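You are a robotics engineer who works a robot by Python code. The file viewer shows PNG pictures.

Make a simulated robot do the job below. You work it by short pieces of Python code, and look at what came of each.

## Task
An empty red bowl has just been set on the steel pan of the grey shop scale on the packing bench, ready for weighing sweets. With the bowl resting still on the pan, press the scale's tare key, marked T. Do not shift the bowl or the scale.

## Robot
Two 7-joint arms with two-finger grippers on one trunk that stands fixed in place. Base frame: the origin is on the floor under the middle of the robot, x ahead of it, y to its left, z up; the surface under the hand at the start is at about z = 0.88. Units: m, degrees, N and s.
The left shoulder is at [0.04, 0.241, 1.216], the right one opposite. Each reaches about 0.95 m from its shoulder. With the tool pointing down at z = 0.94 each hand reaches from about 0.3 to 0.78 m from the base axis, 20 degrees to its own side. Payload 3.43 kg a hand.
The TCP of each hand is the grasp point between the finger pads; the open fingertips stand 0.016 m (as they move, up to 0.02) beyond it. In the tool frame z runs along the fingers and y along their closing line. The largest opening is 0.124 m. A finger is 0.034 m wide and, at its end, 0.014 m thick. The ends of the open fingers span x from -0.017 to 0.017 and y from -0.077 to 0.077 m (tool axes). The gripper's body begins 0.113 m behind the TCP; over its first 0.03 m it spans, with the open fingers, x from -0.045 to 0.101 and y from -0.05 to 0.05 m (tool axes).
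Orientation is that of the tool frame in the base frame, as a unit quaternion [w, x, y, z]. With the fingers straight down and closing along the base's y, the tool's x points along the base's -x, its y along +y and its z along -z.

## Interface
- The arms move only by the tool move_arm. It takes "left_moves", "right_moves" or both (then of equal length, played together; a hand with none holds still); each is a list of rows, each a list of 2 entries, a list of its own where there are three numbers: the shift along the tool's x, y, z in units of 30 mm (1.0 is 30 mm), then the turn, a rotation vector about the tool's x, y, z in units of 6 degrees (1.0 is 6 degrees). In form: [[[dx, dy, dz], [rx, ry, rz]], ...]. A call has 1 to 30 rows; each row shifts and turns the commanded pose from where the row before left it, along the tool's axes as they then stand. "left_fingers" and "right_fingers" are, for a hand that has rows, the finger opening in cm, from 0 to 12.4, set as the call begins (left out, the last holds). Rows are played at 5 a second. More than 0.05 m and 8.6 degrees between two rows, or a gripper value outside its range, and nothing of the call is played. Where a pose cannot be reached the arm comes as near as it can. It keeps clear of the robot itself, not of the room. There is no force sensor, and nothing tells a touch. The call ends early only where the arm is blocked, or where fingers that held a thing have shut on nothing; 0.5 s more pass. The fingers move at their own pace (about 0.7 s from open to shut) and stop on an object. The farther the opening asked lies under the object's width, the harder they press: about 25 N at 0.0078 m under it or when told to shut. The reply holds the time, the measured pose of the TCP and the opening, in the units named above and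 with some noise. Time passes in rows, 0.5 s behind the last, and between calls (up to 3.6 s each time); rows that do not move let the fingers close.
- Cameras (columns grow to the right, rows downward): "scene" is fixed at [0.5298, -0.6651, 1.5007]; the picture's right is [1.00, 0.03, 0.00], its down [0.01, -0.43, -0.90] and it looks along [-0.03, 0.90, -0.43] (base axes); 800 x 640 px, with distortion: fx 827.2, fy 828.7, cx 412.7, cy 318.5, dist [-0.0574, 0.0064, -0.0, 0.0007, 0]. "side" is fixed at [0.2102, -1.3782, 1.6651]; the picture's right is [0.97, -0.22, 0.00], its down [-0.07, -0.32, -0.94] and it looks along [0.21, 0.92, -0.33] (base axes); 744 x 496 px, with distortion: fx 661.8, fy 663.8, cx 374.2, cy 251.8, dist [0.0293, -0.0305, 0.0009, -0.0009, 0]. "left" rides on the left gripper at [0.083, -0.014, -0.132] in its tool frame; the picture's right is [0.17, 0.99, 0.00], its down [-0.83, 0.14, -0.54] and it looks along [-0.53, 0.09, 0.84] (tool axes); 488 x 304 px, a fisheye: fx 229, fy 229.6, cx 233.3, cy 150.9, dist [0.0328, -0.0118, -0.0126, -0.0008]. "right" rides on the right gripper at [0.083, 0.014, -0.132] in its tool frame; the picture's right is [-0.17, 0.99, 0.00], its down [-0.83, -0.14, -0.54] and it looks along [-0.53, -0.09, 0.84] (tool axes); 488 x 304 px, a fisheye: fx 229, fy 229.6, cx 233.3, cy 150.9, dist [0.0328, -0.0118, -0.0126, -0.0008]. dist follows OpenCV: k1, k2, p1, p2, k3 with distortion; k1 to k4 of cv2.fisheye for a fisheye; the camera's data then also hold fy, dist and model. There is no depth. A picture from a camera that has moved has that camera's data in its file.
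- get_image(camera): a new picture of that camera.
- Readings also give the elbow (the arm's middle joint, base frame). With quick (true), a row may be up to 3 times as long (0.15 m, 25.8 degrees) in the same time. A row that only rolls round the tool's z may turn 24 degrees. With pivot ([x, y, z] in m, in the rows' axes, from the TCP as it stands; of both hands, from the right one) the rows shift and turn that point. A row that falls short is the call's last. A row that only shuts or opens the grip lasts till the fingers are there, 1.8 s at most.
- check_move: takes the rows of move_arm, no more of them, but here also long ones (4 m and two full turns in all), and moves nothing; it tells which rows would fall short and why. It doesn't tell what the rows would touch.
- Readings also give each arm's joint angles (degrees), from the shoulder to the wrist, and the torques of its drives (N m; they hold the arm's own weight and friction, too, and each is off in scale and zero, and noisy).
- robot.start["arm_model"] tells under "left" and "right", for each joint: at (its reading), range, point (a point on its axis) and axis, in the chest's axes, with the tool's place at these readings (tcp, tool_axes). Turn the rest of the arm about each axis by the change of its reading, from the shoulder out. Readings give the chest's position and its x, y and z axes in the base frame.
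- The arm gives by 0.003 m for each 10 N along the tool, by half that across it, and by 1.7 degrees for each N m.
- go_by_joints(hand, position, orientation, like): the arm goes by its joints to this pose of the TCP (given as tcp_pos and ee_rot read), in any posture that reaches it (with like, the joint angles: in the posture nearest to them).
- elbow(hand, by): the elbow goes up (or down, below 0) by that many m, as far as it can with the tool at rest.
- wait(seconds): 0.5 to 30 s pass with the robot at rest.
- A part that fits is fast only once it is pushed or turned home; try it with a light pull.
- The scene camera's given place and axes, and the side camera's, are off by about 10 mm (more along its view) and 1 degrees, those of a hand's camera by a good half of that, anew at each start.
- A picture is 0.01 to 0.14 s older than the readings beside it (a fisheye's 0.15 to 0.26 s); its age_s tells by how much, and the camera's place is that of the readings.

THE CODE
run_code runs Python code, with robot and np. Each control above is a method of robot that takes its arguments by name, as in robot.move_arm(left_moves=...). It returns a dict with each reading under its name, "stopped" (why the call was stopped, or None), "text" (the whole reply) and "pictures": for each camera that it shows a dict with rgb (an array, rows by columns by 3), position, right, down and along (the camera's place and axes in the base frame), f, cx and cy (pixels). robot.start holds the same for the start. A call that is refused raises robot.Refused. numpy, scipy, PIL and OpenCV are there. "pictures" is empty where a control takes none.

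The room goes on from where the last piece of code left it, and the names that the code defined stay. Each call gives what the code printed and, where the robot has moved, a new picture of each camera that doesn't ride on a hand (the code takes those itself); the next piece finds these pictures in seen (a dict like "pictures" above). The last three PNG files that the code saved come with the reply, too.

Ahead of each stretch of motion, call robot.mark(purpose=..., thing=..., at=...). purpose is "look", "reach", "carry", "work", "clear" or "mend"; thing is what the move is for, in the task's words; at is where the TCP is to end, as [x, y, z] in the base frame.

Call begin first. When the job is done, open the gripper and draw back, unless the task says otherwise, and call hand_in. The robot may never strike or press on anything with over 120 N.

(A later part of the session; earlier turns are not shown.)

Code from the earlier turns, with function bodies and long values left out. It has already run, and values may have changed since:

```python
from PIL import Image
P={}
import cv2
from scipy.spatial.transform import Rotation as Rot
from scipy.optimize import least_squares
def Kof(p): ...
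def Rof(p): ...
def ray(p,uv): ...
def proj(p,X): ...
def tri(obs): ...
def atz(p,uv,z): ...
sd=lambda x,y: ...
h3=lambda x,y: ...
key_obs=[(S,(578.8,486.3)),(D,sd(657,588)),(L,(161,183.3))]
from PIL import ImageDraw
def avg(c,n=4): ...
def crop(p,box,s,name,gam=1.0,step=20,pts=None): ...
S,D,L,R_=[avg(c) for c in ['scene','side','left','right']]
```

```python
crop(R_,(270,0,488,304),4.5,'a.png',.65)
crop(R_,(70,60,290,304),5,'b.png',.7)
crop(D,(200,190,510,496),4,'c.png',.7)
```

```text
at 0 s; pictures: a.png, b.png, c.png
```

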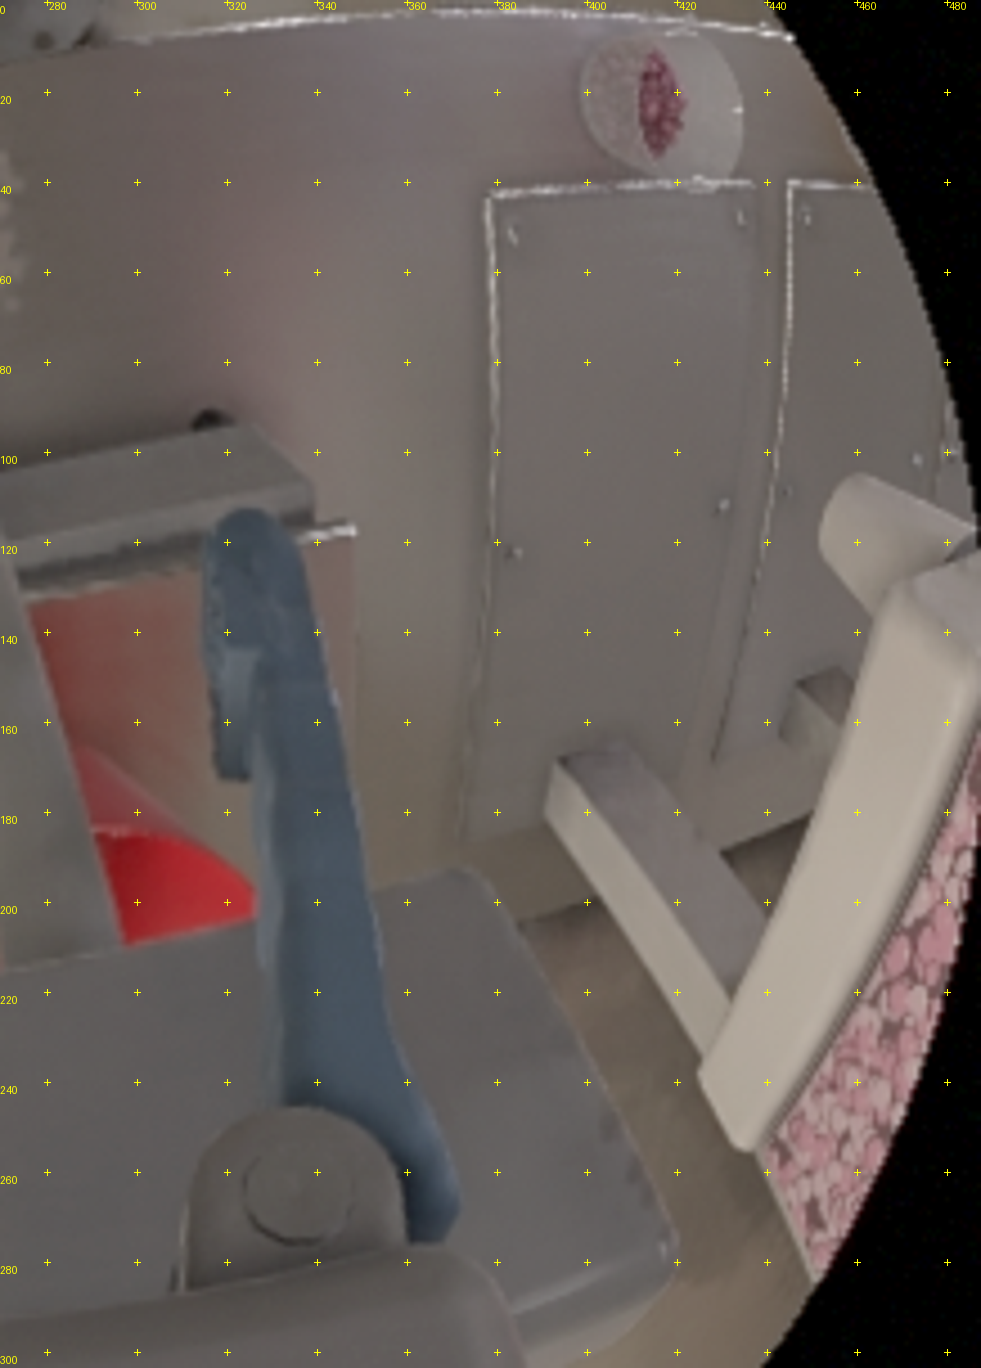

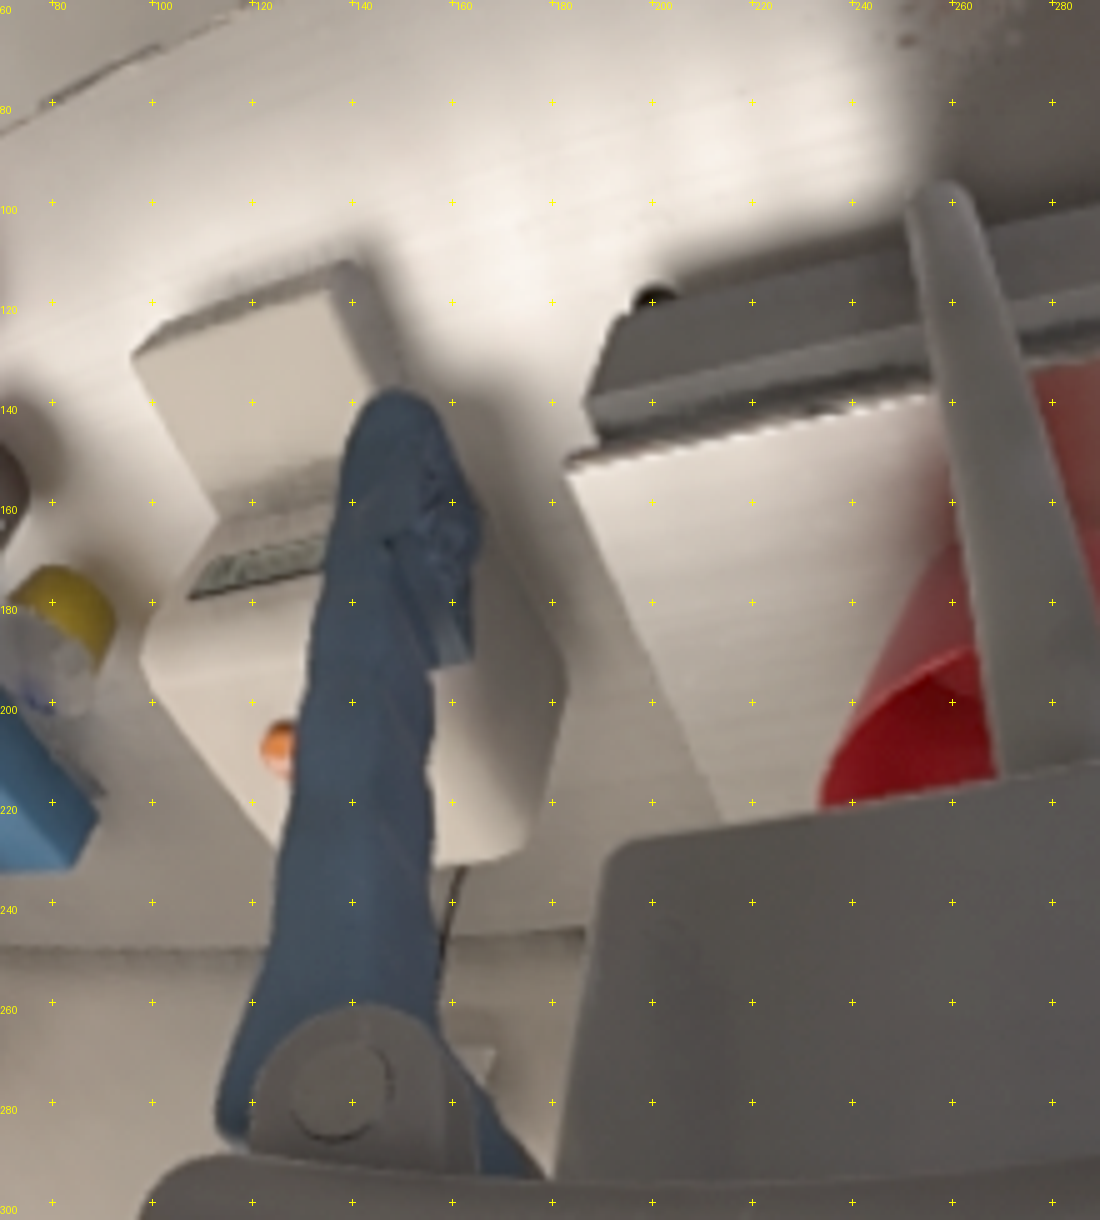

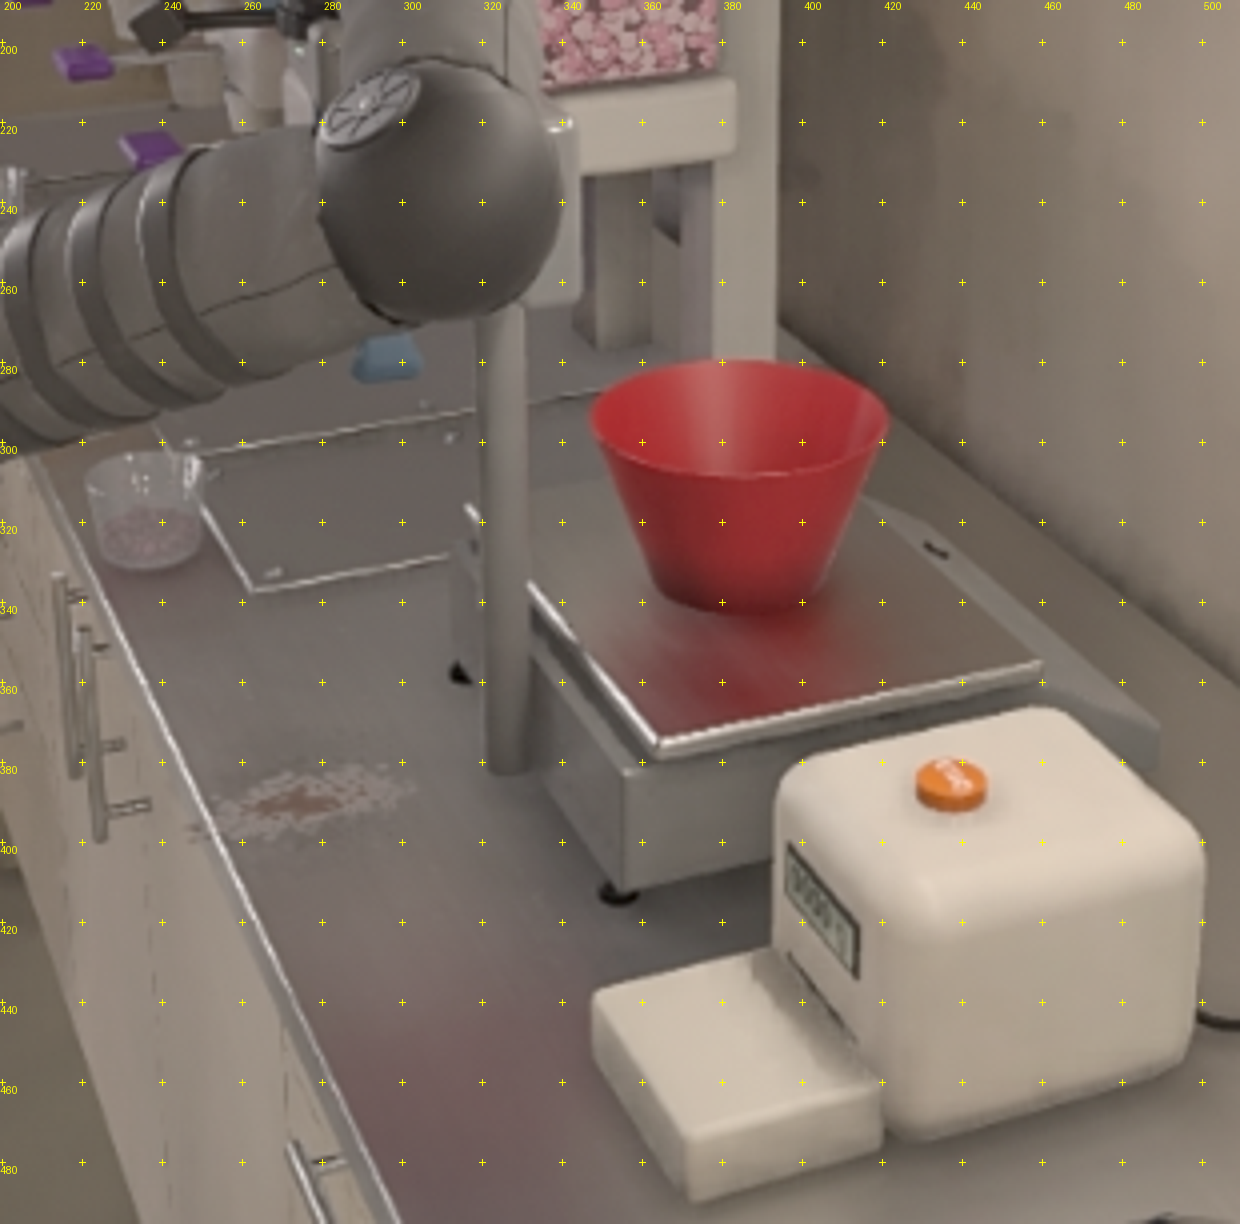

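```python
cv=lambda b,s:(lambda x,y:(b[0]+x/s-.5,b[1]+y/s-.5))
La,Lb,Sc,Ra,Rb,Dc=cv((0,40),6),cv((220,0),5),cv((160,160),3.4),cv((270,0),4.5),cv((70,60),5),cv((200,190),4)
OBS={
'p1c':dict(L=Lb(166,238),S=Sc(263,978),R=Ra(489,197),D=Dc(253,591)),
'b1':dict(L=Lb(193,277),S=Sc(310,946),R=Ra(513,235),D=Dc(273,572)),
'b2':dict(L=Lb(525,324),S=Sc(315,733),R=Ra(742,217),D=Dc(212,474)),
'b3':dict(L=Lb(151,614),R=Ra(512,552)),
'b4':dict(S=Sc(717,700),R=Ra(723,506),D=Dc(452,437)),
'p1d':dict(S=Sc(1306,881),R=Ra(462,838)),
'p2c':dict(S=Sc(279,690),R=Ra(790,183)),
'b5':dict(S=Sc(704,634),R=Ra(785,492),D=Dc(425,405)),
'b6':dict(S=Sc(669,486),R=Ra(918,459),L=Lb(788,672)),
'panA':dict(L=La(1148,358),S=Sc(543,925),R=Ra(355,531),D=Dc(468,506)),
'panB':dict(L=La(403,346),R=Rb(567,468),D=Dc(659,744)),
'panC':dict(S=(608.5,611.5),D=Dc(1041,662)),
'key':dict(S=(579,486.3),D=Dc(936,549),L=La(967,862)),
'footA':dict(L=La(1119,234),R=Ra(211,423),D=Dc(464,675)),
'footB':dict(L=La(571,235),R=Rb(655,302),D=Dc(619,895)),
'orange':dict(R=Rb(283,750),D=Dc(951,778)),
'fn':dict(S=(158.5,402.5),D=(296.5,281.5)),
'ff':dict(S=(192.3,319.5),L=(78.8,75.5)),
}
def Rq(q): return Rot.from_quat([q[1],q[2],q[3],q[0]]).as_matrix()
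st=robot.start
Rr=Rq(st['right_ee_rot']);pr=np.array(st['right_tcp_pos'])
known={'fn':pr+Rr@[0,-.069,.009],'ff':pr+Rr@[0,.069,.009]}
C0=dict(S=S,D=D,L=L,R=R_)
def adj(p,v):
    q=dict(p);M=Rot.from_rotvec(v[3:]).as_matrix()
    q['position']=p['position']+v[:3]
    for k in ['right','down','along']: q[k]=M@p[k]
    return q
names=list(OBS);cn=list(C0)
X0=np.array([tri([(C0[c],uv) for c,uv in OBS[n].items()])[0] for n in names])
def res(v):
    C={c:adj(C0[c],v[6*i:6*i+6]) for i,c in enumerate(cn)};X=dict(zip(names,v[24:].reshape(-1,3)));r=[]
    for n in names:
        for c,uv in OBS[n].items(): r+=list((proj(C[c],X[n])[0]-uv)/(.7 if n[0]!='f' else 1.3))
    for i,c in enumerate(cn):
        k=1 if c in 'SD' else .55
        r+=list(v[6*i:6*i+3]/(.007*k))+list(v[6*i+3:6*i+6]/(np.radians(.7)*k))
    for n in known: r+=list((X[n]-known[n])/.002)
    r+=[(X['panA'][2]-X['panB'][2])/.001,(X['panC'][2]-X['panB'][2])/.001]
    r+=[(X[b][2]-X['b1'][2])/.001 for b in ['b2','b3','b4','b5','b6']]+[(X[b][2]-X['p1c'][2])/.001 for b in ['p1d','p2c']]
    return np.array(r)
sol=least_squares(res,np.r_[np.zeros(24),X0.ravel()],loss='soft_l1',x_scale=.01)
v=sol.x;C={c:adj(C0[c],v[6*i:6*i+6]) for i,c in enumerate(cn)};X=dict(zip(names,v[24:].reshape(-1,3)))
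print(sol.cost,len(sol.fun))
for i,c in enumerate(cn): print(c,v[6*i:6*i+3],np.degrees(v[6*i+3:6*i+6]))
cov=np.linalg.inv(sol.jac.T@sol.jac);sg=np.sqrt(np.diag(cov))[24:].reshape(-1,3)
for n,s_ in zip(names,sg): print(n,X[n],s_,{c:np.round(proj(C[c],X[n])[0]-uv,1).tolist() for c,uv in OBS[n].items()})
T=lambda **k: tri([(C[c],uv) for c,uv in k.items()])
print('disp top -x +y',T(L=La(392,832),S=Sc(318,72),R=Ra(668,1245)))
print('disp top +x +y',T(L=La(450,938),S=Sc(436,68)))
print('disp bot -x -y',T(L=La(122,506),S=Sc(332,706),R=Rb(612,848)))
print('disp top +x -y',T(S=Sc(445,305),D=Dc(570,122)))
print('tray +x -y top',T(S=Sc(1168,145),D=Dc(735,82),R=Ra(748,1150),L=Lb(178,1285)))
print('tray +x -y bot',T(S=Sc(1163,290),D=Dc(735,150),R=Ra(699,1078),L=Lb(160,1200)))
print('tray -x -y bot',T(R=Ra(888,590),L=Lb(278,645)))
print('post base +x',T(S=Sc(1240,788),R=Ra(545,810)))
print('post base -x',T(S=Sc(1128,795),R=Ra(556,762)))
zt=X['footA'][2]
for c,uv in [('S',(533,288)),('S',(748,595)),('D',Dc(780,322)),('D',Dc(1238,685)),('L',La(900,960)),('L',Lb(100,1038)),('R',Rb(100,948))]: print('wall',c,atz(C[c],uv,.88))
print('panD',atz(C['L'],La(1150,853),X['panA'][2]))
```

```text
15.79749874825727 141
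S [ 0.0044 -0.0093 -0.003 ] [ 0.2271  0.2885 -0.3772]
D [-0.0025  0.0039 -0.0017] [ 0.0108 -0.3609  0.0616]
L [ 0.0098  0.0034 -0.0028] [ 0.7518 -0.2449  0.235 ]
R [-0.0077 -0.0011  0.0134] [-0.3131 -0.173   0.2271]
p1c [0.2783 0.2173 0.8846] [0.0027 0.0045 0.0036] {'L': [0.6, -0.1], 'S': [0.0, 0.3], 'R': [-0.1, 0.2], 'D': [-0.0, 0.1]}
b1 [0.2938 0.2321 0.8901] [0.0028 0.0047 0.0038] {'L': [-0.4, 0.3], 'S': [-0.2, -0.0], 'R': [0.6, -0.3], 'D': [0.4, -0.0]}
b2 [0.2624 0.3996 0.8901] [0.0032 0.0062 0.0039] {'L': [-0.0, -0.1], 'S': [0.1, -0.2], 'R': [0.0, -0.2], 'D': [0.2, 0.2]}
b3 [0.4682 0.2645 0.8901] [0.0036 0.0049 0.0039] {'L': [0.1, -0.3], 'R': [-0.0, 0.3]}
b4 [0.4381 0.4316 0.8902] [0.0035 0.0069 0.0039] {'S': [0.2, 0.2], 'R': [0.2, -0.2], 'D': [-0.2, -0.0]}
p1d [0.6857 0.2959 0.8843] [0.0043 0.0062 0.0037] {'S': [-0.2, -0.2], 'R': [-0.3, 0.6]}
p2c [0.235  0.449  0.8845] [0.0036 0.0072 0.0038] {'S': [-0.0, -0.2], 'R': [-0.3, 0.1]}
b5 [0.4271 0.4956 0.8902] [0.0037 0.0076 0.0039] {'S': [0.1, 0.2], 'R': [0.5, -0.1], 'D': [0.1, 0.2]}
b6 [0.3952 0.6654 0.8899] [0.0042 0.0097 0.004 ] {'S': [-0.2, -0.2], 'R': [-0.4, 0.1], 'L': [-0.0, 0.3]}
panA [0.4061 0.1079 0.983 ] [0.0024 0.0033 0.0027] {'L': [-0.3, -0.0], 'S': [0.3, -0.1], 'R': [-0.1, -0.5], 'D': [-0.0, -0.4]}
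panB [ 0.4602 -0.2032  0.9832] [0.0025 0.0033 0.0027] {'L': [0.4, 0.1], 'R': [-0.2, -0.4], 'D': [0.3, 0.0]}
panC [ 0.6814 -0.1593  0.9831] [0.0032 0.0036 0.0029] {'S': [0.0, 0.1], 'D': [-0.1, -0.3]}
key [0.6929 0.0586 0.9479] [0.0035 0.004  0.0035] {'S': [0.0, 0.1], 'D': [-0.0, -0.3], 'L': [0.1, -0.0]}
footA [0.3958 0.0773 0.8825] [0.0034 0.0042 0.0049] {'L': [-0.2, 0.4], 'R': [0.2, 0.1], 'D': [-0.5, 0.3]}
footB [ 0.4423 -0.1791  0.8817] [0.0033 0.0039 0.0042] {'L': [0.0, 0.5], 'R': [-0.0, 0.1], 'D': [-0.5, 0.2]}
orange [ 0.5665 -0.3468  1.0315] [0.0031 0.0042 0.0033] {'R': [0.1, 0.9], 'D': [-0.4, 0.4]}
fn [ 0.3331 -0.1629  1.1844] [0.0015 0.0018 0.0017] {'S': [-0.1, -0.1], 'D': [0.5, -0.2]}
ff [ 0.3215 -0.0255  1.1856] [0.0016 0.0018 0.0016] {'S': [-0.0, 0.1], 'L': [0.2, 0.0]}
disp top -x +y (array([0.376 , 0.0264, 1.2982]), [0.0049, 0.0023, 0.0031])
disp top +x +y (array([0.4057, 0.0286, 1.2972]), [0.0008, 0.0008])
disp bot -x -y (array([ 0.4048, -0.1426,  1.2045]), [0.0001, 0.0013, 0.0012])
disp top +x -y (array([ 0.4313, -0.1236,  1.2905]), [0.0015, 0.0015])
tray +x -y top (array([0.6188, 0.3024, 1.1896]), [0.0011, 0.0029, 0.0022, 0.0005])
tray +x -y bot (array([0.6197, 0.2974, 1.1412]), [0.0046, 0.0006, 0.0015, 0.0041])
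tray -x -y bot (array([0.3548, 0.2506, 1.1411]), [0.0019, 0.0019])
post base +x (array([0.6647, 0.3587, 0.8892]), [0.001, 0.001])
post base -x (array([0.6168, 0.345 , 0.8948]), [0.0003, 0.0003])
wall S [0.72   0.7573 0.88  ]
wall S [ 0.8589 -0.0324  0.88  ]
wall D [0.7447 0.6411 0.88  ]
wall D [ 0.8615 -0.0301  0.88  ]
wall L [0.8497 0.0094 0.88  ]
wall L [0.7979 0.3293 0.88  ]
wall R [ 0.9973 -0.7903  0.88  ]
panD [0.6309 0.1459 0.983 ]
at 0 s; pictures: none, as the robot has not moved
```

```python
a=np.radians(10.3);U=np.array([np.cos(a),np.sin(a),0]);W=np.array([-np.sin(a),np.cos(a),0]);Z=np.array([0,0,1.]);B=np.array([U,W,Z])
def atp(p,uv,n,c):
    o,d=ray(p,uv);return o+d*(c-o@n)/(d@n)
print({n:B@X[n] for n in ['key','panA','panB','panC']})
print('lid',B@atp(C['D'],(384,66),W,.183))
br=B@atp(C['D'],(494,127),U,.84);print('bracket',br)
for w in [br[1],br[1]+.05,br[1]+.1,br[1]+.15]: print(w,'shelf corner',B@atp(C['D'],(376,52),W,w),'lamp',B@atp(C['D'],(421,70),W,w))
Sa=cv((510,400),5)
wA=(B@X['panA'])[1]+.005;wB=(B@X['panB'])[1]-.005
print('slope far',B@atp(C['S'],Sa(150,190),W,wA),B@atp(C['S'],Sa(370,287),W,wA))
print('slope near',B@atp(C['S'],Sa(530,1102),W,wB),B@atp(C['S'],Sa(800,1196),W,wB),B@atp(C['D'],Dc(1157,725),W,wB))
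for uv in [(352.5,426),(535,426),(444,375.5),(446,475.5)]: print('rim',B@atz(C['S'],uv,1.09))
for uv in [Dc(590,415),Dc(889,415),Dc(740,359),Dc(740,475)]: print('rimD',B@atz(C['D'],uv,1.09))
print('lever',B@T(L=Lb(646,332),D=Dc(152,148),S=(193,228))[0])
AM=st['arm_model'];CH=np.array(st['chest position'])
def fk(q,h='left'):
    m=AM[h];Rm=np.eye(3);t=np.zeros(3);pts=[];ax=[]
    for i in range(7):
        p=np.array(m['point'][i]);a_=np.array(m['axis'][i]);a_=a_/np.linalg.norm(a_)
        pts.append(Rm@p+t+CH);ax.append(Rm@a_)
        Ri=cv2.Rodrigues(a_*np.radians(q[i]-m['at'][i]))[0]
        t=t+Rm@(p-Ri@p);Rm=Rm@Ri
    return Rm@np.array(m['tcp'])+t+CH,Rm@np.array(m['tool_axes']).T,np.array(pts),np.array(ax)
q0=np.array(st['left_joint angles']);print(fk(q0)[:3]);print((B@fk(q0)[2].T).T)
qr=np.array(st['right_joint angles']);print((B@fk(qr,'right')[2].T).T)
r=robot.check_move(left_moves=[[[-5,-2,0],[0,0,0]]]);print(r)
pts=np.r_[proj(C['D'],fk(q0)[2]),proj(C['D'],fk(qr,'right')[2])]
crop(D,(60,30,420,350),3.6,'a.png',.7,pts=pts)
```

```text
{'key': array([ 0.6922, -0.0663,  0.9479]), 'panA': array([0.4188, 0.0335, 0.983 ]), 'panB': array([ 0.4165, -0.2822,  0.9832]), 'panC': array([ 0.6419, -0.2786,  0.9831])}
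lid [0.6605 0.183  1.5606]
bracket [ 0.84   -0.0551  1.4328]
-0.05510335313697492 shelf corner [ 0.5355 -0.0551  1.6047] lamp [ 0.6427 -0.0551  1.5662]
-0.0051033531369749155 shelf corner [ 0.5571 -0.0051  1.6025] lamp [ 0.6683 -0.0051  1.5626]
0.04489664686302509 shelf corner [0.5787 0.0449 1.6003] lamp [0.6939 0.0449 1.5589]
0.09489664686302507 shelf corner [0.6003 0.0949 1.5981] lamp [0.7196 0.0949 1.5553]
slope far [0.6794 0.0385 0.9437] [0.7375 0.0385 0.909 ]
slope near [ 0.6449 -0.2872  0.9819] [ 0.697  -0.2872  0.9509] [ 0.714  -0.2872  0.9332]
rim [ 0.446  -0.1271  1.09  ]
rim [ 0.6083 -0.1536  1.09  ]
rim [ 0.5446 -0.0496  1.09  ]
rim [ 0.5152 -0.2135  1.09  ]
rimD [ 0.448 -0.102  1.09 ]
rimD [ 0.6035 -0.1661  1.09  ]
rimD [ 0.561  -0.0557  1.09  ]
rimD [ 0.4922 -0.2097  1.09  ]
lever [0.2832 0.2622 1.1587]
(array([0.2967, 0.1656, 1.3094]), array([[-0.996 , -0.0891, -0.0016],
       [-0.0891,  0.996 , -0.001 ],
       [ 0.0017, -0.0008, -1.    ]]), array([[0.04  , 0.1675, 1.2158],
       [0.04  , 0.2404, 1.2158],
       [0.0955, 0.3156, 1.2735],
       [0.2366, 0.4686, 1.4265],
       [0.2689, 0.3786, 1.4828],
       [0.297 , 0.1659, 1.5544],
       [0.297 , 0.1658, 1.4994]]))
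[[0.0693 0.1576 1.2158]
 [0.0823 0.2294 1.2158]
 [0.1504 0.2935 1.2735]
 [0.3166 0.4187 1.4265]
 [0.3323 0.3244 1.4828]
 [0.3219 0.1101 1.5544]
 [0.3218 0.11   1.4994]]
[[ 0.0091 -0.1736  1.2158]
 [-0.0039 -0.2454  1.2158]
 [ 0.067  -0.32    1.2542]
 [ 0.2486 -0.4716  1.358 ]
 [ 0.2839 -0.3734  1.3956]
 [ 0.3048 -0.1525  1.4399]
 [ 0.3048 -0.1524  1.3849]]
{'stopped': None, 'text': 'every row is in reach', 'every row is in reach': '', 'pictures': {}}
at 0 s; pictures: scene, side, a.png
```

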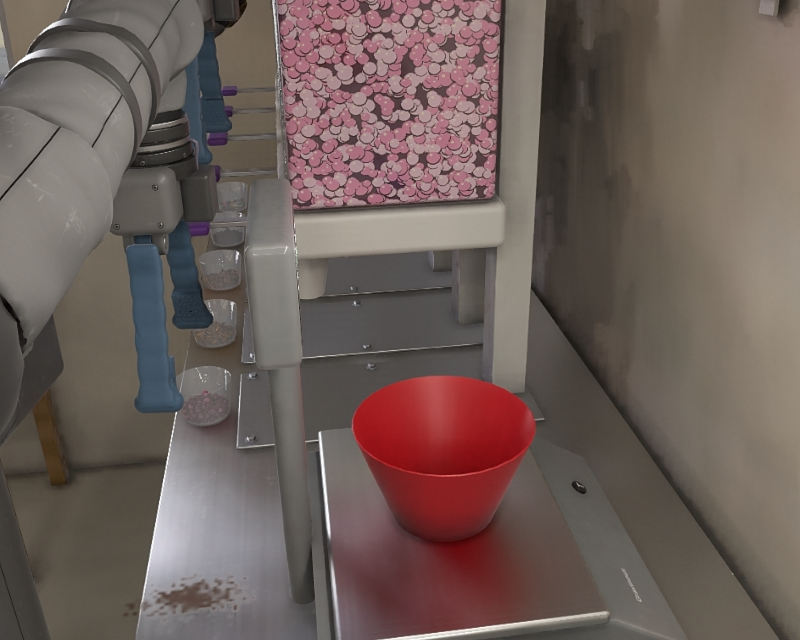

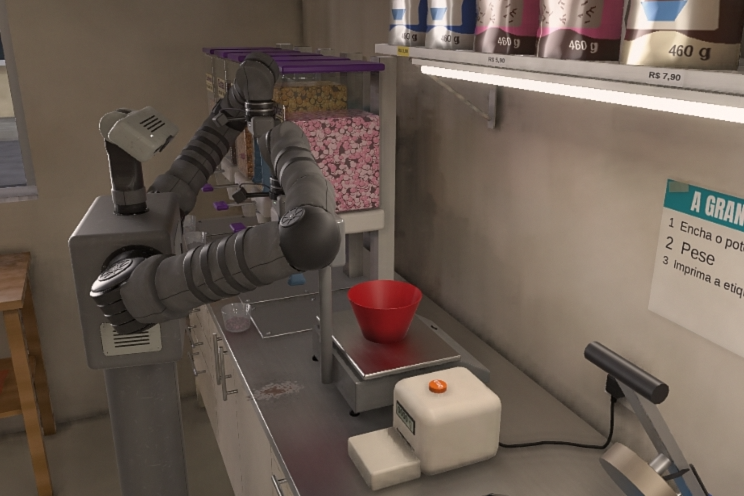

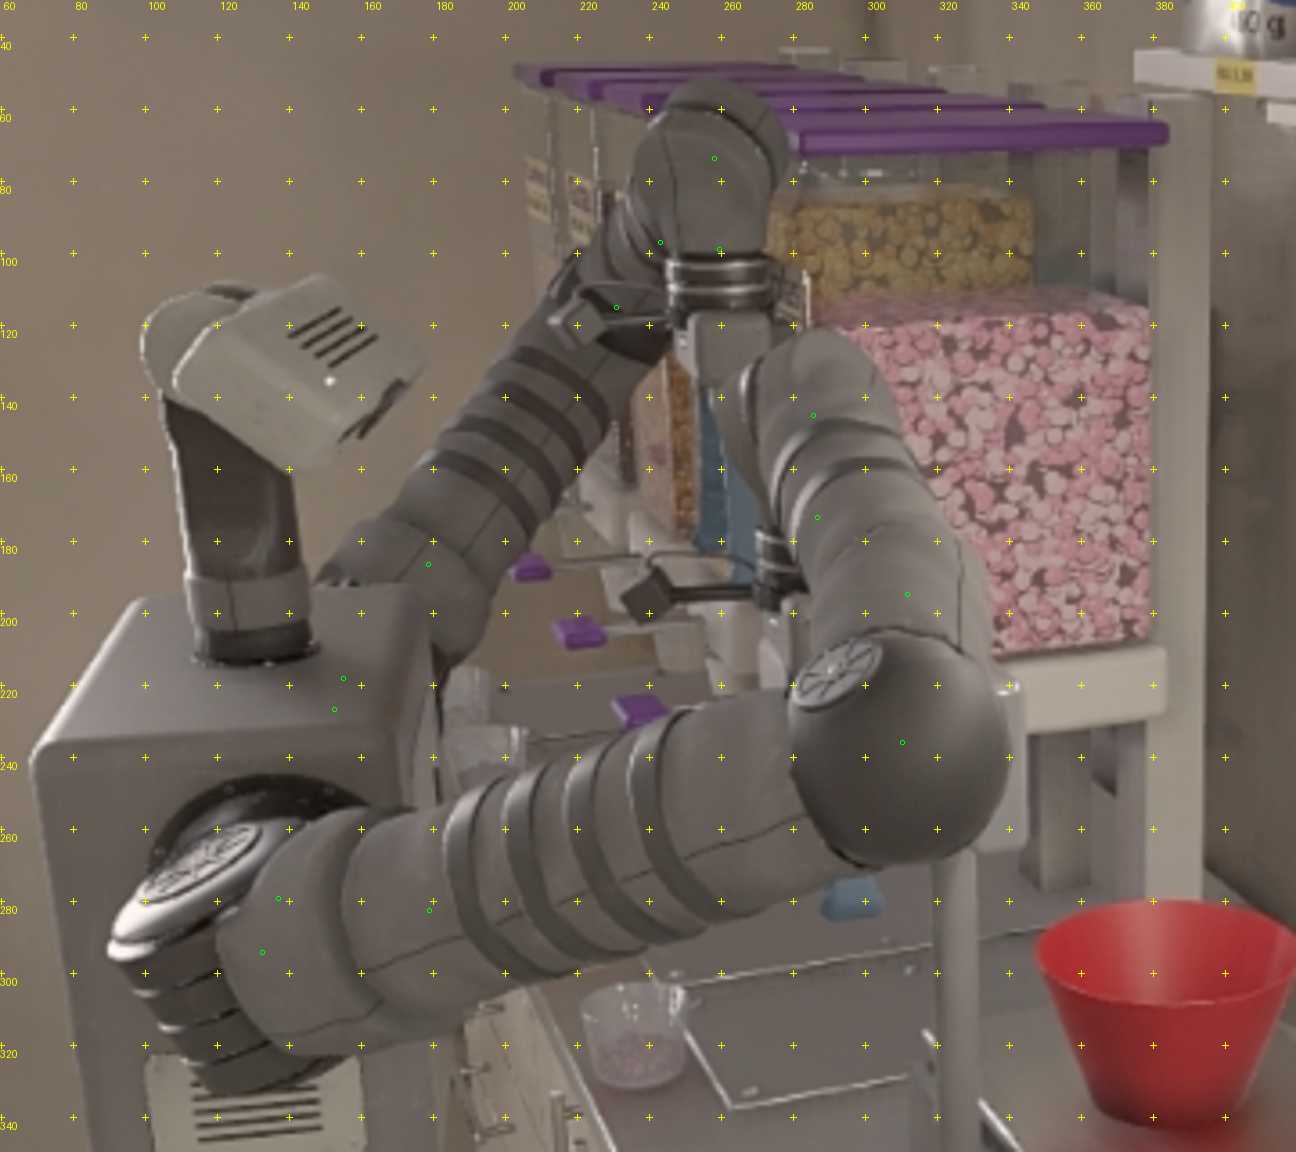

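```python
def sdbox(Pn,lo,hi):
    lo=np.array(lo);hi=np.array(hi);q=np.abs(Pn-(lo+hi)/2)-(hi-lo)/2
    return np.linalg.norm(np.maximum(q,0),axis=1)+np.minimum(q.max(1),0)
def sdbowl(Pn):
    r=np.hypot(Pn[:,0]-.527,Pn[:,1]+.134);p=np.c_[r,Pn[:,2]]
    def seg(a,b):
        a=np.array(a);b=np.array(b);t=np.clip((p-a)@(b-a)/((b-a)@(b-a)),0,1);return np.linalg.norm(p-a-t[:,None]*(b-a),axis=1)
    d=np.minimum(seg((.048,.983),(.084,1.092)),seg((0,1.092),(.084,1.092)))
    ins=(p[:,1]<1.092)&(r<.048+(p[:,1]-.983)*.33)
    return np.where(ins,-d,d)
OB=dict(display=lambda p:sdbox(p,(.372,-.215,1.2),(.41,-.038,1.302)),
 mast=lambda p:sdbox(p,(.375,-.14,.88),(.405,-.11,1.2)),
 pan=lambda p:sdbox(p,(.40,-.288,.88),(.646,.04,.984)),
 bowl=sdbowl,
 disp=lambda p:sdbox(p,(.39,.183,1.09),(.72,1.4,1.57)),
 lever=lambda p:sdbox(p,(.26,.23,1.14),(.4,1.4,1.17)),
 wall=lambda p:.84-p[:,0],
 shelf=lambda p:sdbox(p,(.53,-2,1.55),(.84,.11,1.9)),
 bracket=lambda p:sdbox(p,(.62,-.07,1.43),(.84,-.04,1.6)),
 printer=lambda p:sdbox(p,(.42,-.52,.88),(.62,-.36,1.035)),
 bench=lambda p:sdbox(p,(.22,-2,0),(.84,2,.88)))
lin=lambda a,b,n:np.linspace(np.array(a,float),np.array(b,float),n)
HS=np.vstack([np.c_[lin((sx*.009,sy*.007,.011),(sx*.006,sy*.036,-.11),8),np.linspace(.008,.012,8)] for sx in(-1,1) for sy in(-1,1)]+
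 [np.array([[sx*.014,y,z,.012] for sx in(-1,1) for y in(-.039,0,.039) for z in(-.124,-.145,-.16)]),
  np.array([[-.036,y,z,.01] for y in(-.015,.015) for z in(-.123,-.155)]),
  np.array([[.085,y,-.14,.022] for y in(-.014,0,.014)]),np.array([[.05,0,-.15,.015]])])
def spheres(q,h):
    p,Rm,J,_=fk(q,h)
    A=np.vstack([np.c_[lin(J[2],J[3],8),np.full(8,.05)],np.c_[lin(J[3],J[4],5),np.linspace(.05,.045,5)],np.c_[lin(J[4],J[5],10),np.linspace(.045,.042,10)],[[*J[5],.048]],np.c_[lin(J[5],p-Rm[:,2]*.17,4),np.linspace(.042,.033,4)],np.c_[HS[:,:3]@Rm.T+p,HS[:,3]]])
    A[:,:3]=A[:,:3]@B.T;return A
def clear(q,h):
    A=spheres(q,h);return {k:float((f(A[:,:3])-A[:,3]).min()) for k,f in OB.items()}
sl=np.radians(31);N=U*np.sin(sl)+Z*np.cos(sl);KEY=X['key'].copy()
def contact(p,Rm):
    c=np.array([[sx*.010,sy*.007,.012] for sx in(-1,1) for sy in(-1,1)])@Rm.T+p
    h=c@N;w=np.exp(-(h-h.min())/.001);return (w@c)/w.sum()-.007*N
from scipy.optimize import minimize
def best(h,qi):
    rg=np.array(AM[h]['range']);bd=[(l+10,u-10) for l,u in rg];bd[3]=(26,130)
    def cons(x):
        p,Rm,_,_=fk(x[:7]*50,h)
        return np.r_[np.array(list(clear(x[:7]*50,h).values()))-x[7],(-Rm[:,2]@N-.55)*.1]*10
    s=minimize(lambda x:-x[7]*10,np.r_[qi/50,0],method='SLSQP',bounds=[(l/50,u/50) for l,u in bd]+[(-1,1)],constraints=[dict(type='ineq',fun=cons),dict(type='eq',fun=lambda x:10*(contact(*fk(x[:7]*50,h)[:2])-KEY))],options=dict(maxiter=80))
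    return s.x[:7]*50,s.x[7],s.success
rng=np.random.default_rng(0)
for h,qq in [('right',qr),('left',q0)]:
    for i in range(7):
        qi=qq+rng.normal(size=7)*[20,15,25,0,25,0,60];qi[3]=40;qi[5]=80
        q,c,ok=best(h,qi);p,Rm,J,_=fk(q,h)
        print(h,ok,round(c,3),q.round(0),'z',(B@Rm[:,2]).round(2),'x',(B@Rm[:,0]).round(2),'el',(B@J[3]).round(3),'wr',(B@J[5]).round(3),{k:round(v,3) for k,v in clear(q,h).items() if v<.06})
```

```text
right True 0.026 [  79.   -1.  -62.   29. -112.   96. -120.] z [ 0.05  0.62 -0.78] x [-0.27  0.77  0.59] el [ 0.358 -0.279  1.161] wr [ 0.686 -0.216  1.163] {'display': 0.026, 'pan': 0.026, 'bowl': 0.029}
right False 0.026 [  84.    1.  -86.   26.  -81.   88. -119.] z [ 0.05  0.67 -0.74] x [-0.21  0.73  0.65] el [ 0.359 -0.287  1.178] wr [ 0.688 -0.23   1.152] {'display': 0.026, 'pan': 0.026, 'bowl': 0.032}
right False 0.026 [  79.   -1.  -62.   29. -114.   96. -120.] z [ 0.06  0.61 -0.79] x [-0.27  0.78  0.57] el [ 0.358 -0.279  1.16 ] wr [ 0.686 -0.213  1.165] {'display': 0.026, 'pan': 0.026, 'bowl': 0.028}
right True 0.031 [  79.    0.  -63.   32. -115.   94.  -58.] z [ 0.09  0.57 -0.82] x [0.68 0.57 0.47] el [ 0.357 -0.284  1.159] wr [ 0.683 -0.208  1.168] {'display': 0.031, 'pan': 0.031, 'bowl': 0.031, 'wall': 0.058}
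right True 0.031 [  79.    0.  -63.   32. -116.   94.  -58.] z [ 0.09  0.57 -0.82] x [0.68 0.57 0.47] el [ 0.357 -0.283  1.159] wr [ 0.683 -0.208  1.168] {'display': 0.031, 'pan': 0.031, 'bowl': 0.031, 'wall': 0.058}
right True 0.026 [  83.    1.  -80.   30.  -93.   90. -118.] z [ 0.06  0.61 -0.79] x [-0.27  0.77  0.57] el [ 0.359 -0.286  1.177] wr [ 0.685 -0.213  1.165] {'display': 0.026, 'pan': 0.026, 'bowl': 0.028}
right True -0.009 [  72.   -7.  -20.   26. -154.  107.  140.] z [ 0.06  0.69 -0.72] x [-0.97 -0.13 -0.21] el [ 0.354 -0.255  1.133] wr [ 0.688 -0.237  1.146] {'display': 0.03, 'pan': 0.036, 'bowl': -0.009}
left True 0.031 [  99.  -10. -137.   26.  -83.  100.  -97.] z [ 0.06  0.19 -0.98] x [-0.26 -0.95 -0.2 ] el [0.417 0.08  1.248] wr [ 0.691 -0.107  1.208] {'pan': 0.031, 'bowl': 0.031, 'disp': 0.031, 'lever': 0.045}
left True 0.039 [  99.  -12. -137.   26.  -87.  101.   13.] z [ 0.09  0.24 -0.97] x [0.99 0.03 0.1 ] el [0.413 0.072 1.246] wr [ 0.682 -0.122  1.205] {'display': 0.05, 'pan': 0.039, 'bowl': 0.039, 'disp': 0.039, 'lever': 0.047, 'wall': 0.041}
left False -0.017 [  53.    8.  -14.   65. -154.  111. -117.] z [ 0.03 -0.75 -0.66] x [-0.39 -0.62  0.69] el [0.393 0.219 1.019] wr [0.691 0.119 1.132] {'pan': 0.023, 'disp': -0.017, 'lever': -0.012}
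left False 0.101 [  88.  137. -131.  130.  154.  154. -162.] z [-0.73  0.49 -0.49] x [-0.44 -0.87 -0.21] el [-0.118  0.537  1.205] wr [0.155 0.51  1.015] {}
left False 0.075 [  63.  137. -111.  130.  154.  154.  162.] z [-0.75  0.63 -0.21] x [-0.67 -0.71  0.24] el [-0.091  0.536  1.32 ] wr [0.148 0.552 1.087] {}
left True 0.031 [  99.  -10. -137.   26.  -83.  100.  -97.] z [ 0.06  0.19 -0.98] x [-0.26 -0.95 -0.2 ] el [0.417 0.08  1.248] wr [ 0.691 -0.107  1.208] {'pan': 0.031, 'bowl': 0.031, 'disp': 0.031, 'lever': 0.045}
left True 0.029 [  89.   -9.  -91.   26. -145.  117. -102.] z [ 0.11  0.28 -0.95] x [-0.26 -0.92 -0.3 ] el [0.419 0.082 1.21 ] wr [ 0.677 -0.13   1.202] {'pan': 0.029, 'bowl': 0.029, 'disp': 0.029, 'lever': 0.029}
at 0 s; pictures: none, as the robot has not moved
```

```python
from scipy.interpolate import CubicSpline, PchipInterpolator
from scipy.spatial.transform import RotationSpline, Slerp
def frame(z,x):
    z=B.T@np.array(z,float);z/=np.linalg.norm(z);x=B.T@np.array(x,float);x-=z*(x@z);x/=np.linalg.norm(x);return np.c_[x,np.cross(z,x),z]
def ik(q,p,Rm,h='right'):
    q=q.copy()
    for _ in range(40):
        pc,Rc,J,ax=fk(q,h);e=np.r_[p-pc,Rot.from_matrix(Rm@Rc.T).as_rotvec()]
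        if np.linalg.norm(e)<1e-4:break
        Jm=np.r_[np.cross(ax,pc-J).T,ax.T];q+=np.degrees(.5*Jm.T@np.linalg.solve(Jm@Jm.T+1e-6*np.eye(6),e))
    return q
def rows_of(p0,R0,poses):
    rows=[]
    for p,Rm in poses:
        rows.append([(R0.T@(p-p0)/.03).tolist(),(np.degrees(Rot.from_matrix(R0.T@Rm).as_rotvec())/6).tolist()]);p0,R0=p,Rm
    return rows
def show(q,poses,every=1):
    for i,(p,Rm) in enumerate(poses):
        q=ik(q,p,Rm);J=fk(q,'right')[2]
        if i%every==0 or i==len(poses)-1: print(i,(B@p).round(3),q.round(0),'el',(B@J[3]).round(3),{k:round(v,3) for k,v in clear(q,'right').items() if v<.06})
    return q
RF=frame((.09,.59,-.80),B@N)
PF=KEY-contact(np.zeros(3),RF);print(B@PF,B@RF)
RM=frame((-.03,.64,-.77),(-.1,.77,.64))
ts=[0,5,10,16,23,30]
ps=[pr,B.T@[.315,-.24,1.2],B.T@[.40,-.315,1.205],B.T@[.56,-.32,1.17],B.T@[.672,-.215,1.085],PF-RF[:,2]*.085+N*.02]
sp=CubicSpline(ts,ps,bc_type='natural');rs=Slerp([0,16,30],Rot.from_matrix([Rr,RM,RF]))
poses=[(sp(t),rs(t).as_matrix()) for t in range(1,31)]
qe=show(qr,poses+[(PF+N*.02,RF),(PF,RF)])
rows=rows_of(pr,Rr,poses);print(np.linalg.norm(np.array(rows),axis=2).max(0)*[.03,6])
print(robot.check_move(right_moves=rows)['text'])
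print(robot.check_move(right_moves=rows_of(pr,Rr,poses[1::2]+[(PF+N*.02,RF),(PF-N*.005,RF)]))['text'])
camR=Rr.T@Rof(R_);camt=Rr.T@(R_['position']-pr)
def camat(p,Rm):
    c=dict(R_);c['position']=p+Rm@camt;c['right'],c['down'],c['along']=(Rm@camR).T;return c
for i in [13,15,17,22,29]:
    c=camat(*poses[i]);print(i,B@c['position'],proj(c,[B.T@[.41,-.2,1.25],B.T@[.41,-.05,1.25],KEY]).round(0).tolist())
```

```text
[ 0.7022 -0.0684  0.968 ] [[ 0.746   0.6599  0.0902]
 [ 0.4931 -0.6383  0.5911]
 [ 0.4476 -0.3965 -0.8015]]
0 [ 0.304 -0.169  1.195] [ 114.   37.  -75.  122. -100.  127. -133.] el [ 0.237 -0.49   1.347] {'display': 0.02, 'mast': 0.055}
1 [ 0.304 -0.187  1.196] [ 112.   41.  -74.  122.  -99.  127. -132.] el [ 0.222 -0.509  1.337] {'display': 0.017}
2 [ 0.305 -0.205  1.197] [ 112.   45.  -74.  121.  -99.  128. -131.] el [ 0.207 -0.525  1.327] {'display': 0.013}
3 [ 0.308 -0.222  1.198] [ 111.   48.  -74.  120.  -98.  128. -131.] el [ 0.192 -0.539  1.318] {'display': 0.018}
4 [ 0.315 -0.24   1.2  ] [ 110.   51.  -75.  118.  -98.  129. -131.] el [ 0.179 -0.55   1.31 ] {'display': 0.018}
5 [ 0.325 -0.257  1.202] [ 109.   54.  -75.  115.  -98.  129. -131.] el [ 0.168 -0.558  1.303] {'display': 0.03}
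6 [ 0.339 -0.274  1.204] [ 109.   55.  -76.  111.  -98.  130. -132.] el [ 0.161 -0.564  1.298] {'display': 0.046}
7 [ 0.357 -0.29   1.205] [ 108.   56.  -77.  107.  -98.  131. -132.] el [ 0.158 -0.566  1.294] {'display': 0.055}
8 [ 0.377 -0.304  1.206] [ 107.   56.  -78.  102.  -99.  131. -132.] el [ 0.159 -0.566  1.291] {}
9 [ 0.4   -0.315  1.205] [ 106.   55.  -79.   96.  -99.  131. -132.] el [ 0.166 -0.563  1.288] {}
10 [ 0.425 -0.324  1.203] [ 105.   54.  -79.   90.  -99.  130. -131.] el [ 0.175 -0.559  1.285] {}
11 [ 0.452 -0.329  1.2  ] [ 104.   51.  -80.   84.  -98.  129. -129.] el [ 0.188 -0.552  1.282] {}
12 [ 0.48  -0.331  1.195] [ 102.   49.  -80.   78.  -98.  128. -127.] el [ 0.203 -0.542  1.278] {}
13 [ 0.508 -0.331  1.188] [ 101.   46.  -79.   72.  -97.  126. -125.] el [ 0.219 -0.532  1.273] {}
14 [ 0.535 -0.327  1.18 ] [  99.   43.  -78.   66.  -97.  124. -122.] el [ 0.235 -0.52   1.267] {}
15 [ 0.56 -0.32  1.17] [  97.   40.  -77.   62.  -96.  122. -118.] el [ 0.25  -0.508  1.259] {}
16 [ 0.583 -0.31   1.159] [  96.   36.  -77.   57.  -96.  120. -115.] el [ 0.267 -0.491  1.256] {}
17 [ 0.603 -0.297  1.146] [  95.   33.  -77.   52.  -97.  119. -112.] el [ 0.282 -0.473  1.252] {}
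18 [ 0.621 -0.282  1.133] [  94.   29.  -77.   49.  -97.  117. -108.] el [ 0.296 -0.456  1.248] {}
19 [ 0.637 -0.266  1.12 ] [  93.   26.  -77.   45.  -97.  115. -104.] el [ 0.308 -0.439  1.242] {}
20 [ 0.651 -0.249  1.107] [  92.   23.  -77.   43.  -97.  113. -100.] el [ 0.318 -0.422  1.237] {}
21 [ 0.662 -0.232  1.095] [ 91.  20. -76.  40. -98. 111. -95.] el [ 0.326 -0.407  1.232] {}
22 [ 0.672 -0.215  1.085] [ 91.  18. -76.  38. -98. 109. -90.] el [ 0.333 -0.392  1.227] {}
23 [ 0.68  -0.199  1.077] [ 90.  16. -76.  37. -98. 107. -86.] el [ 0.339 -0.379  1.224] {}
24 [ 0.686 -0.184  1.07 ] [ 90.  14. -75.  36. -99. 105. -81.] el [ 0.343 -0.367  1.221] {}
25 [ 0.692 -0.17   1.065] [ 89.  12. -75.  35. -99. 104. -76.] el [ 0.346 -0.357  1.219] {'bowl': 0.059}
26 [ 0.696 -0.157  1.061] [ 89.  11. -75.  34. -99. 102. -70.] el [ 0.349 -0.348  1.217] {'bowl': 0.058}
27 [ 0.699 -0.144  1.058] [  89.    9.  -74.   34. -100.  101.  -65.] el [ 0.352 -0.339  1.216] {'bowl': 0.057}
28 [ 0.702 -0.131  1.055] [  89.    8.  -74.   34. -100.  100.  -60.] el [ 0.354 -0.331  1.215] {'bowl': 0.057, 'wall': 0.058}
29 [ 0.705 -0.119  1.053] [  89.    6.  -74.   33. -101.   98.  -55.] el [ 0.356 -0.322  1.215] {'display': 0.058, 'bowl': 0.059, 'wall': 0.053}
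30 [ 0.712 -0.068  0.985] [  84.   -1.  -74.   25. -101.   92.  -56.] el [ 0.361 -0.272  1.184] {'display': 0.01, 'pan': 0.044, 'bowl': 0.043, 'wall': 0.046}
31 [ 0.702 -0.068  0.968] [  81.    3.  -74.   34. -101.   89.  -50.] el [ 0.357 -0.297  1.167] {'display': 0.039, 'pan': 0.029, 'bowl': 0.03, 'wall': 0.056}
[0.0285 5.3922]
every row is in reach
every row is in reach
13 [ 0.5097 -0.3374  1.345 ] [[119.0, -54.0], [177.0, -117.0], [339.0, 41.0]]
15 [ 0.5694 -0.3383  1.3257] [[34.0, -2.0], [93.0, -82.0], [304.0, 34.0]]
17 [ 0.6214 -0.3164  1.3009] [[-22.0, 64.0], [29.0, -37.0], [278.0, 29.0]]
22 [ 0.7108 -0.2414  1.2349] [[-39.0, 247.0], [-50.0, 122.0], [230.0, 56.0]]
29 [ 0.7652 -0.1638  1.1911] [[79.0, 398.0], [4.0, 310.0], [238.0, 121.0]]
at 0 s; pictures: scene, side
```

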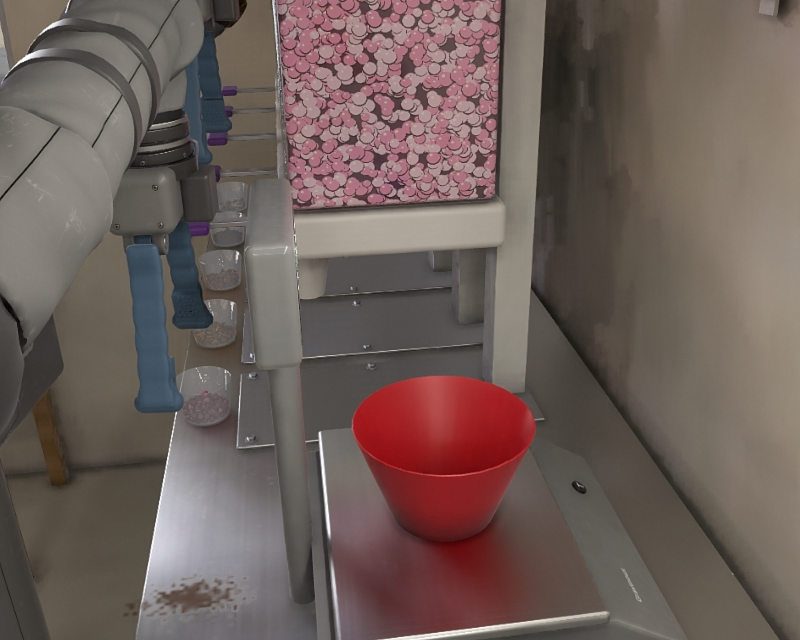

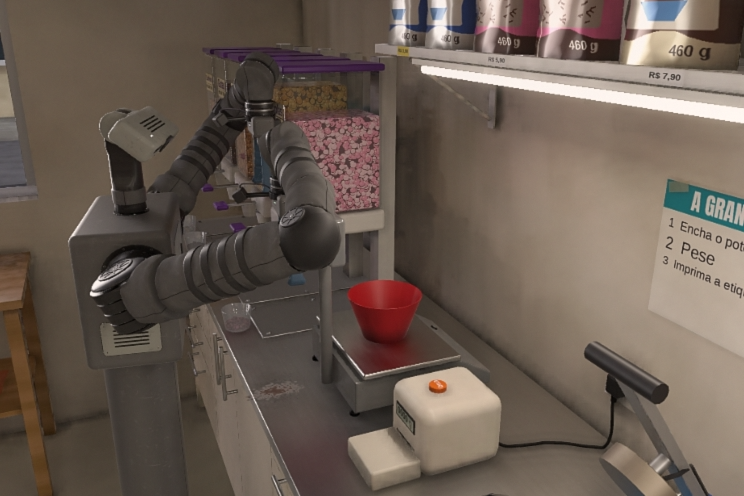

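```python
for zu in [.06,.1,.14,.18]:
  for zw in [.55,.62,.69,.75]:
    Rf=frame((zu,zw,-np.sqrt(1-zu**2-zw**2)),B@N);Pf=KEY-contact(np.zeros(3),Rf)
    o=[]
    for d in [.01,-.003]:
        q=ik(qe,Pf+N*d,Rf);c=clear(q,'right');o.append((round(q[3]),{k:round(c[k],3) for k in['display','pan','bowl']}))
    print(zu,zw,round(-Rf[:,2]@N,2),o)
print(clear(qr,'right'))
A=spheres(qr,'right');crop(S,(0,0,330,430),3,'a.png',.8,step=50,pts=proj(C['S'],A[:,:3]@B))
```

```text
0.06 0.55 0.68 [(20, {'display': -0.011, 'pan': 0.038, 'bowl': 0.042}), (28, {'display': 0.016, 'pan': 0.029, 'bowl': 0.034})]
0.06 0.62 0.64 [(21, {'display': 0.003, 'pan': 0.036, 'bowl': 0.04}), (29, {'display': 0.028, 'pan': 0.028, 'bowl': 0.032})]
0.06 0.69 0.59 [(20, {'display': 0.013, 'pan': 0.035, 'bowl': 0.037}), (28, {'display': 0.039, 'pan': 0.026, 'bowl': 0.033})]
0.06 0.75 0.53 [(18, {'display': 0.016, 'pan': 0.034, 'bowl': 0.034}), (26, {'display': 0.046, 'pan': 0.024, 'bowl': 0.033})]
0.1 0.55 0.66 [(32, {'display': 0.025, 'pan': 0.036, 'bowl': 0.037}), (37, {'display': 0.038, 'pan': 0.028, 'bowl': 0.028})]
0.1 0.62 0.62 [(32, {'display': 0.038, 'pan': 0.035, 'bowl': 0.034}), (37, {'display': 0.053, 'pan': 0.026, 'bowl': 0.027})]
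0.1 0.69 0.56 [(32, {'display': 0.05, 'pan': 0.034, 'bowl': 0.033}), (36, {'display': 0.065, 'pan': 0.024, 'bowl': 0.028})]
0.1 0.75 0.51 [(31, {'display': 0.058, 'pan': 0.033, 'bowl': 0.036}), (35, {'display': 0.074, 'pan': 0.023, 'bowl': 0.032})]
0.14 0.55 0.63 [(40, {'display': 0.043, 'pan': 0.035, 'bowl': 0.03}), (43, {'display': 0.055, 'pan': 0.026, 'bowl': 0.023})]
0.14 0.62 0.59 [(40, {'display': 0.057, 'pan': 0.034, 'bowl': 0.028}), (43, {'display': 0.069, 'pan': 0.025, 'bowl': 0.02})]
0.14 0.69 0.54 [(40, {'display': 0.071, 'pan': 0.033, 'bowl': 0.028}), (43, {'display': 0.082, 'pan': 0.022, 'bowl': 0.021})]
0.14 0.75 0.48 [(39, {'display': 0.081, 'pan': 0.032, 'bowl': 0.03}), (42, {'display': 0.093, 'pan': 0.021, 'bowl': 0.027})]
0.18 0.55 0.61 [(45, {'display': 0.058, 'pan': 0.034, 'bowl': 0.023}), (49, {'display': 0.066, 'pan': 0.025, 'bowl': 0.017})]
0.18 0.62 0.56 [(46, {'display': 0.072, 'pan': 0.033, 'bowl': 0.022}), (49, {'display': 0.08, 'pan': 0.023, 'bowl': 0.014})]
0.18 0.69 0.51 [(45, {'display': 0.086, 'pan': 0.032, 'bowl': 0.021}), (48, {'display': 0.095, 'pan': 0.021, 'bowl': 0.015})]
0.18 0.75 0.45 [(45, {'display': 0.098, 'pan': 0.03, 'bowl': 0.024}), (47, {'display': 0.108, 'pan': 0.019, 'bowl': 0.021})]
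{'display': 0.023806200546123577, 'mast': 0.05190167824412741, 'pan': 0.20934719983318045, 'bowl': 0.15014496828914956, 'disp': 0.29328327693385875, 'lever': 0.3569931796472352, 'wall': 0.4871610612094403, 'shelf': 0.2026591313681982, 'bracket': 0.2777737180567454, 'printer': 0.26333641497602045, 'bench': 0.295834699934776}
at 0 s; pictures: a.png
```

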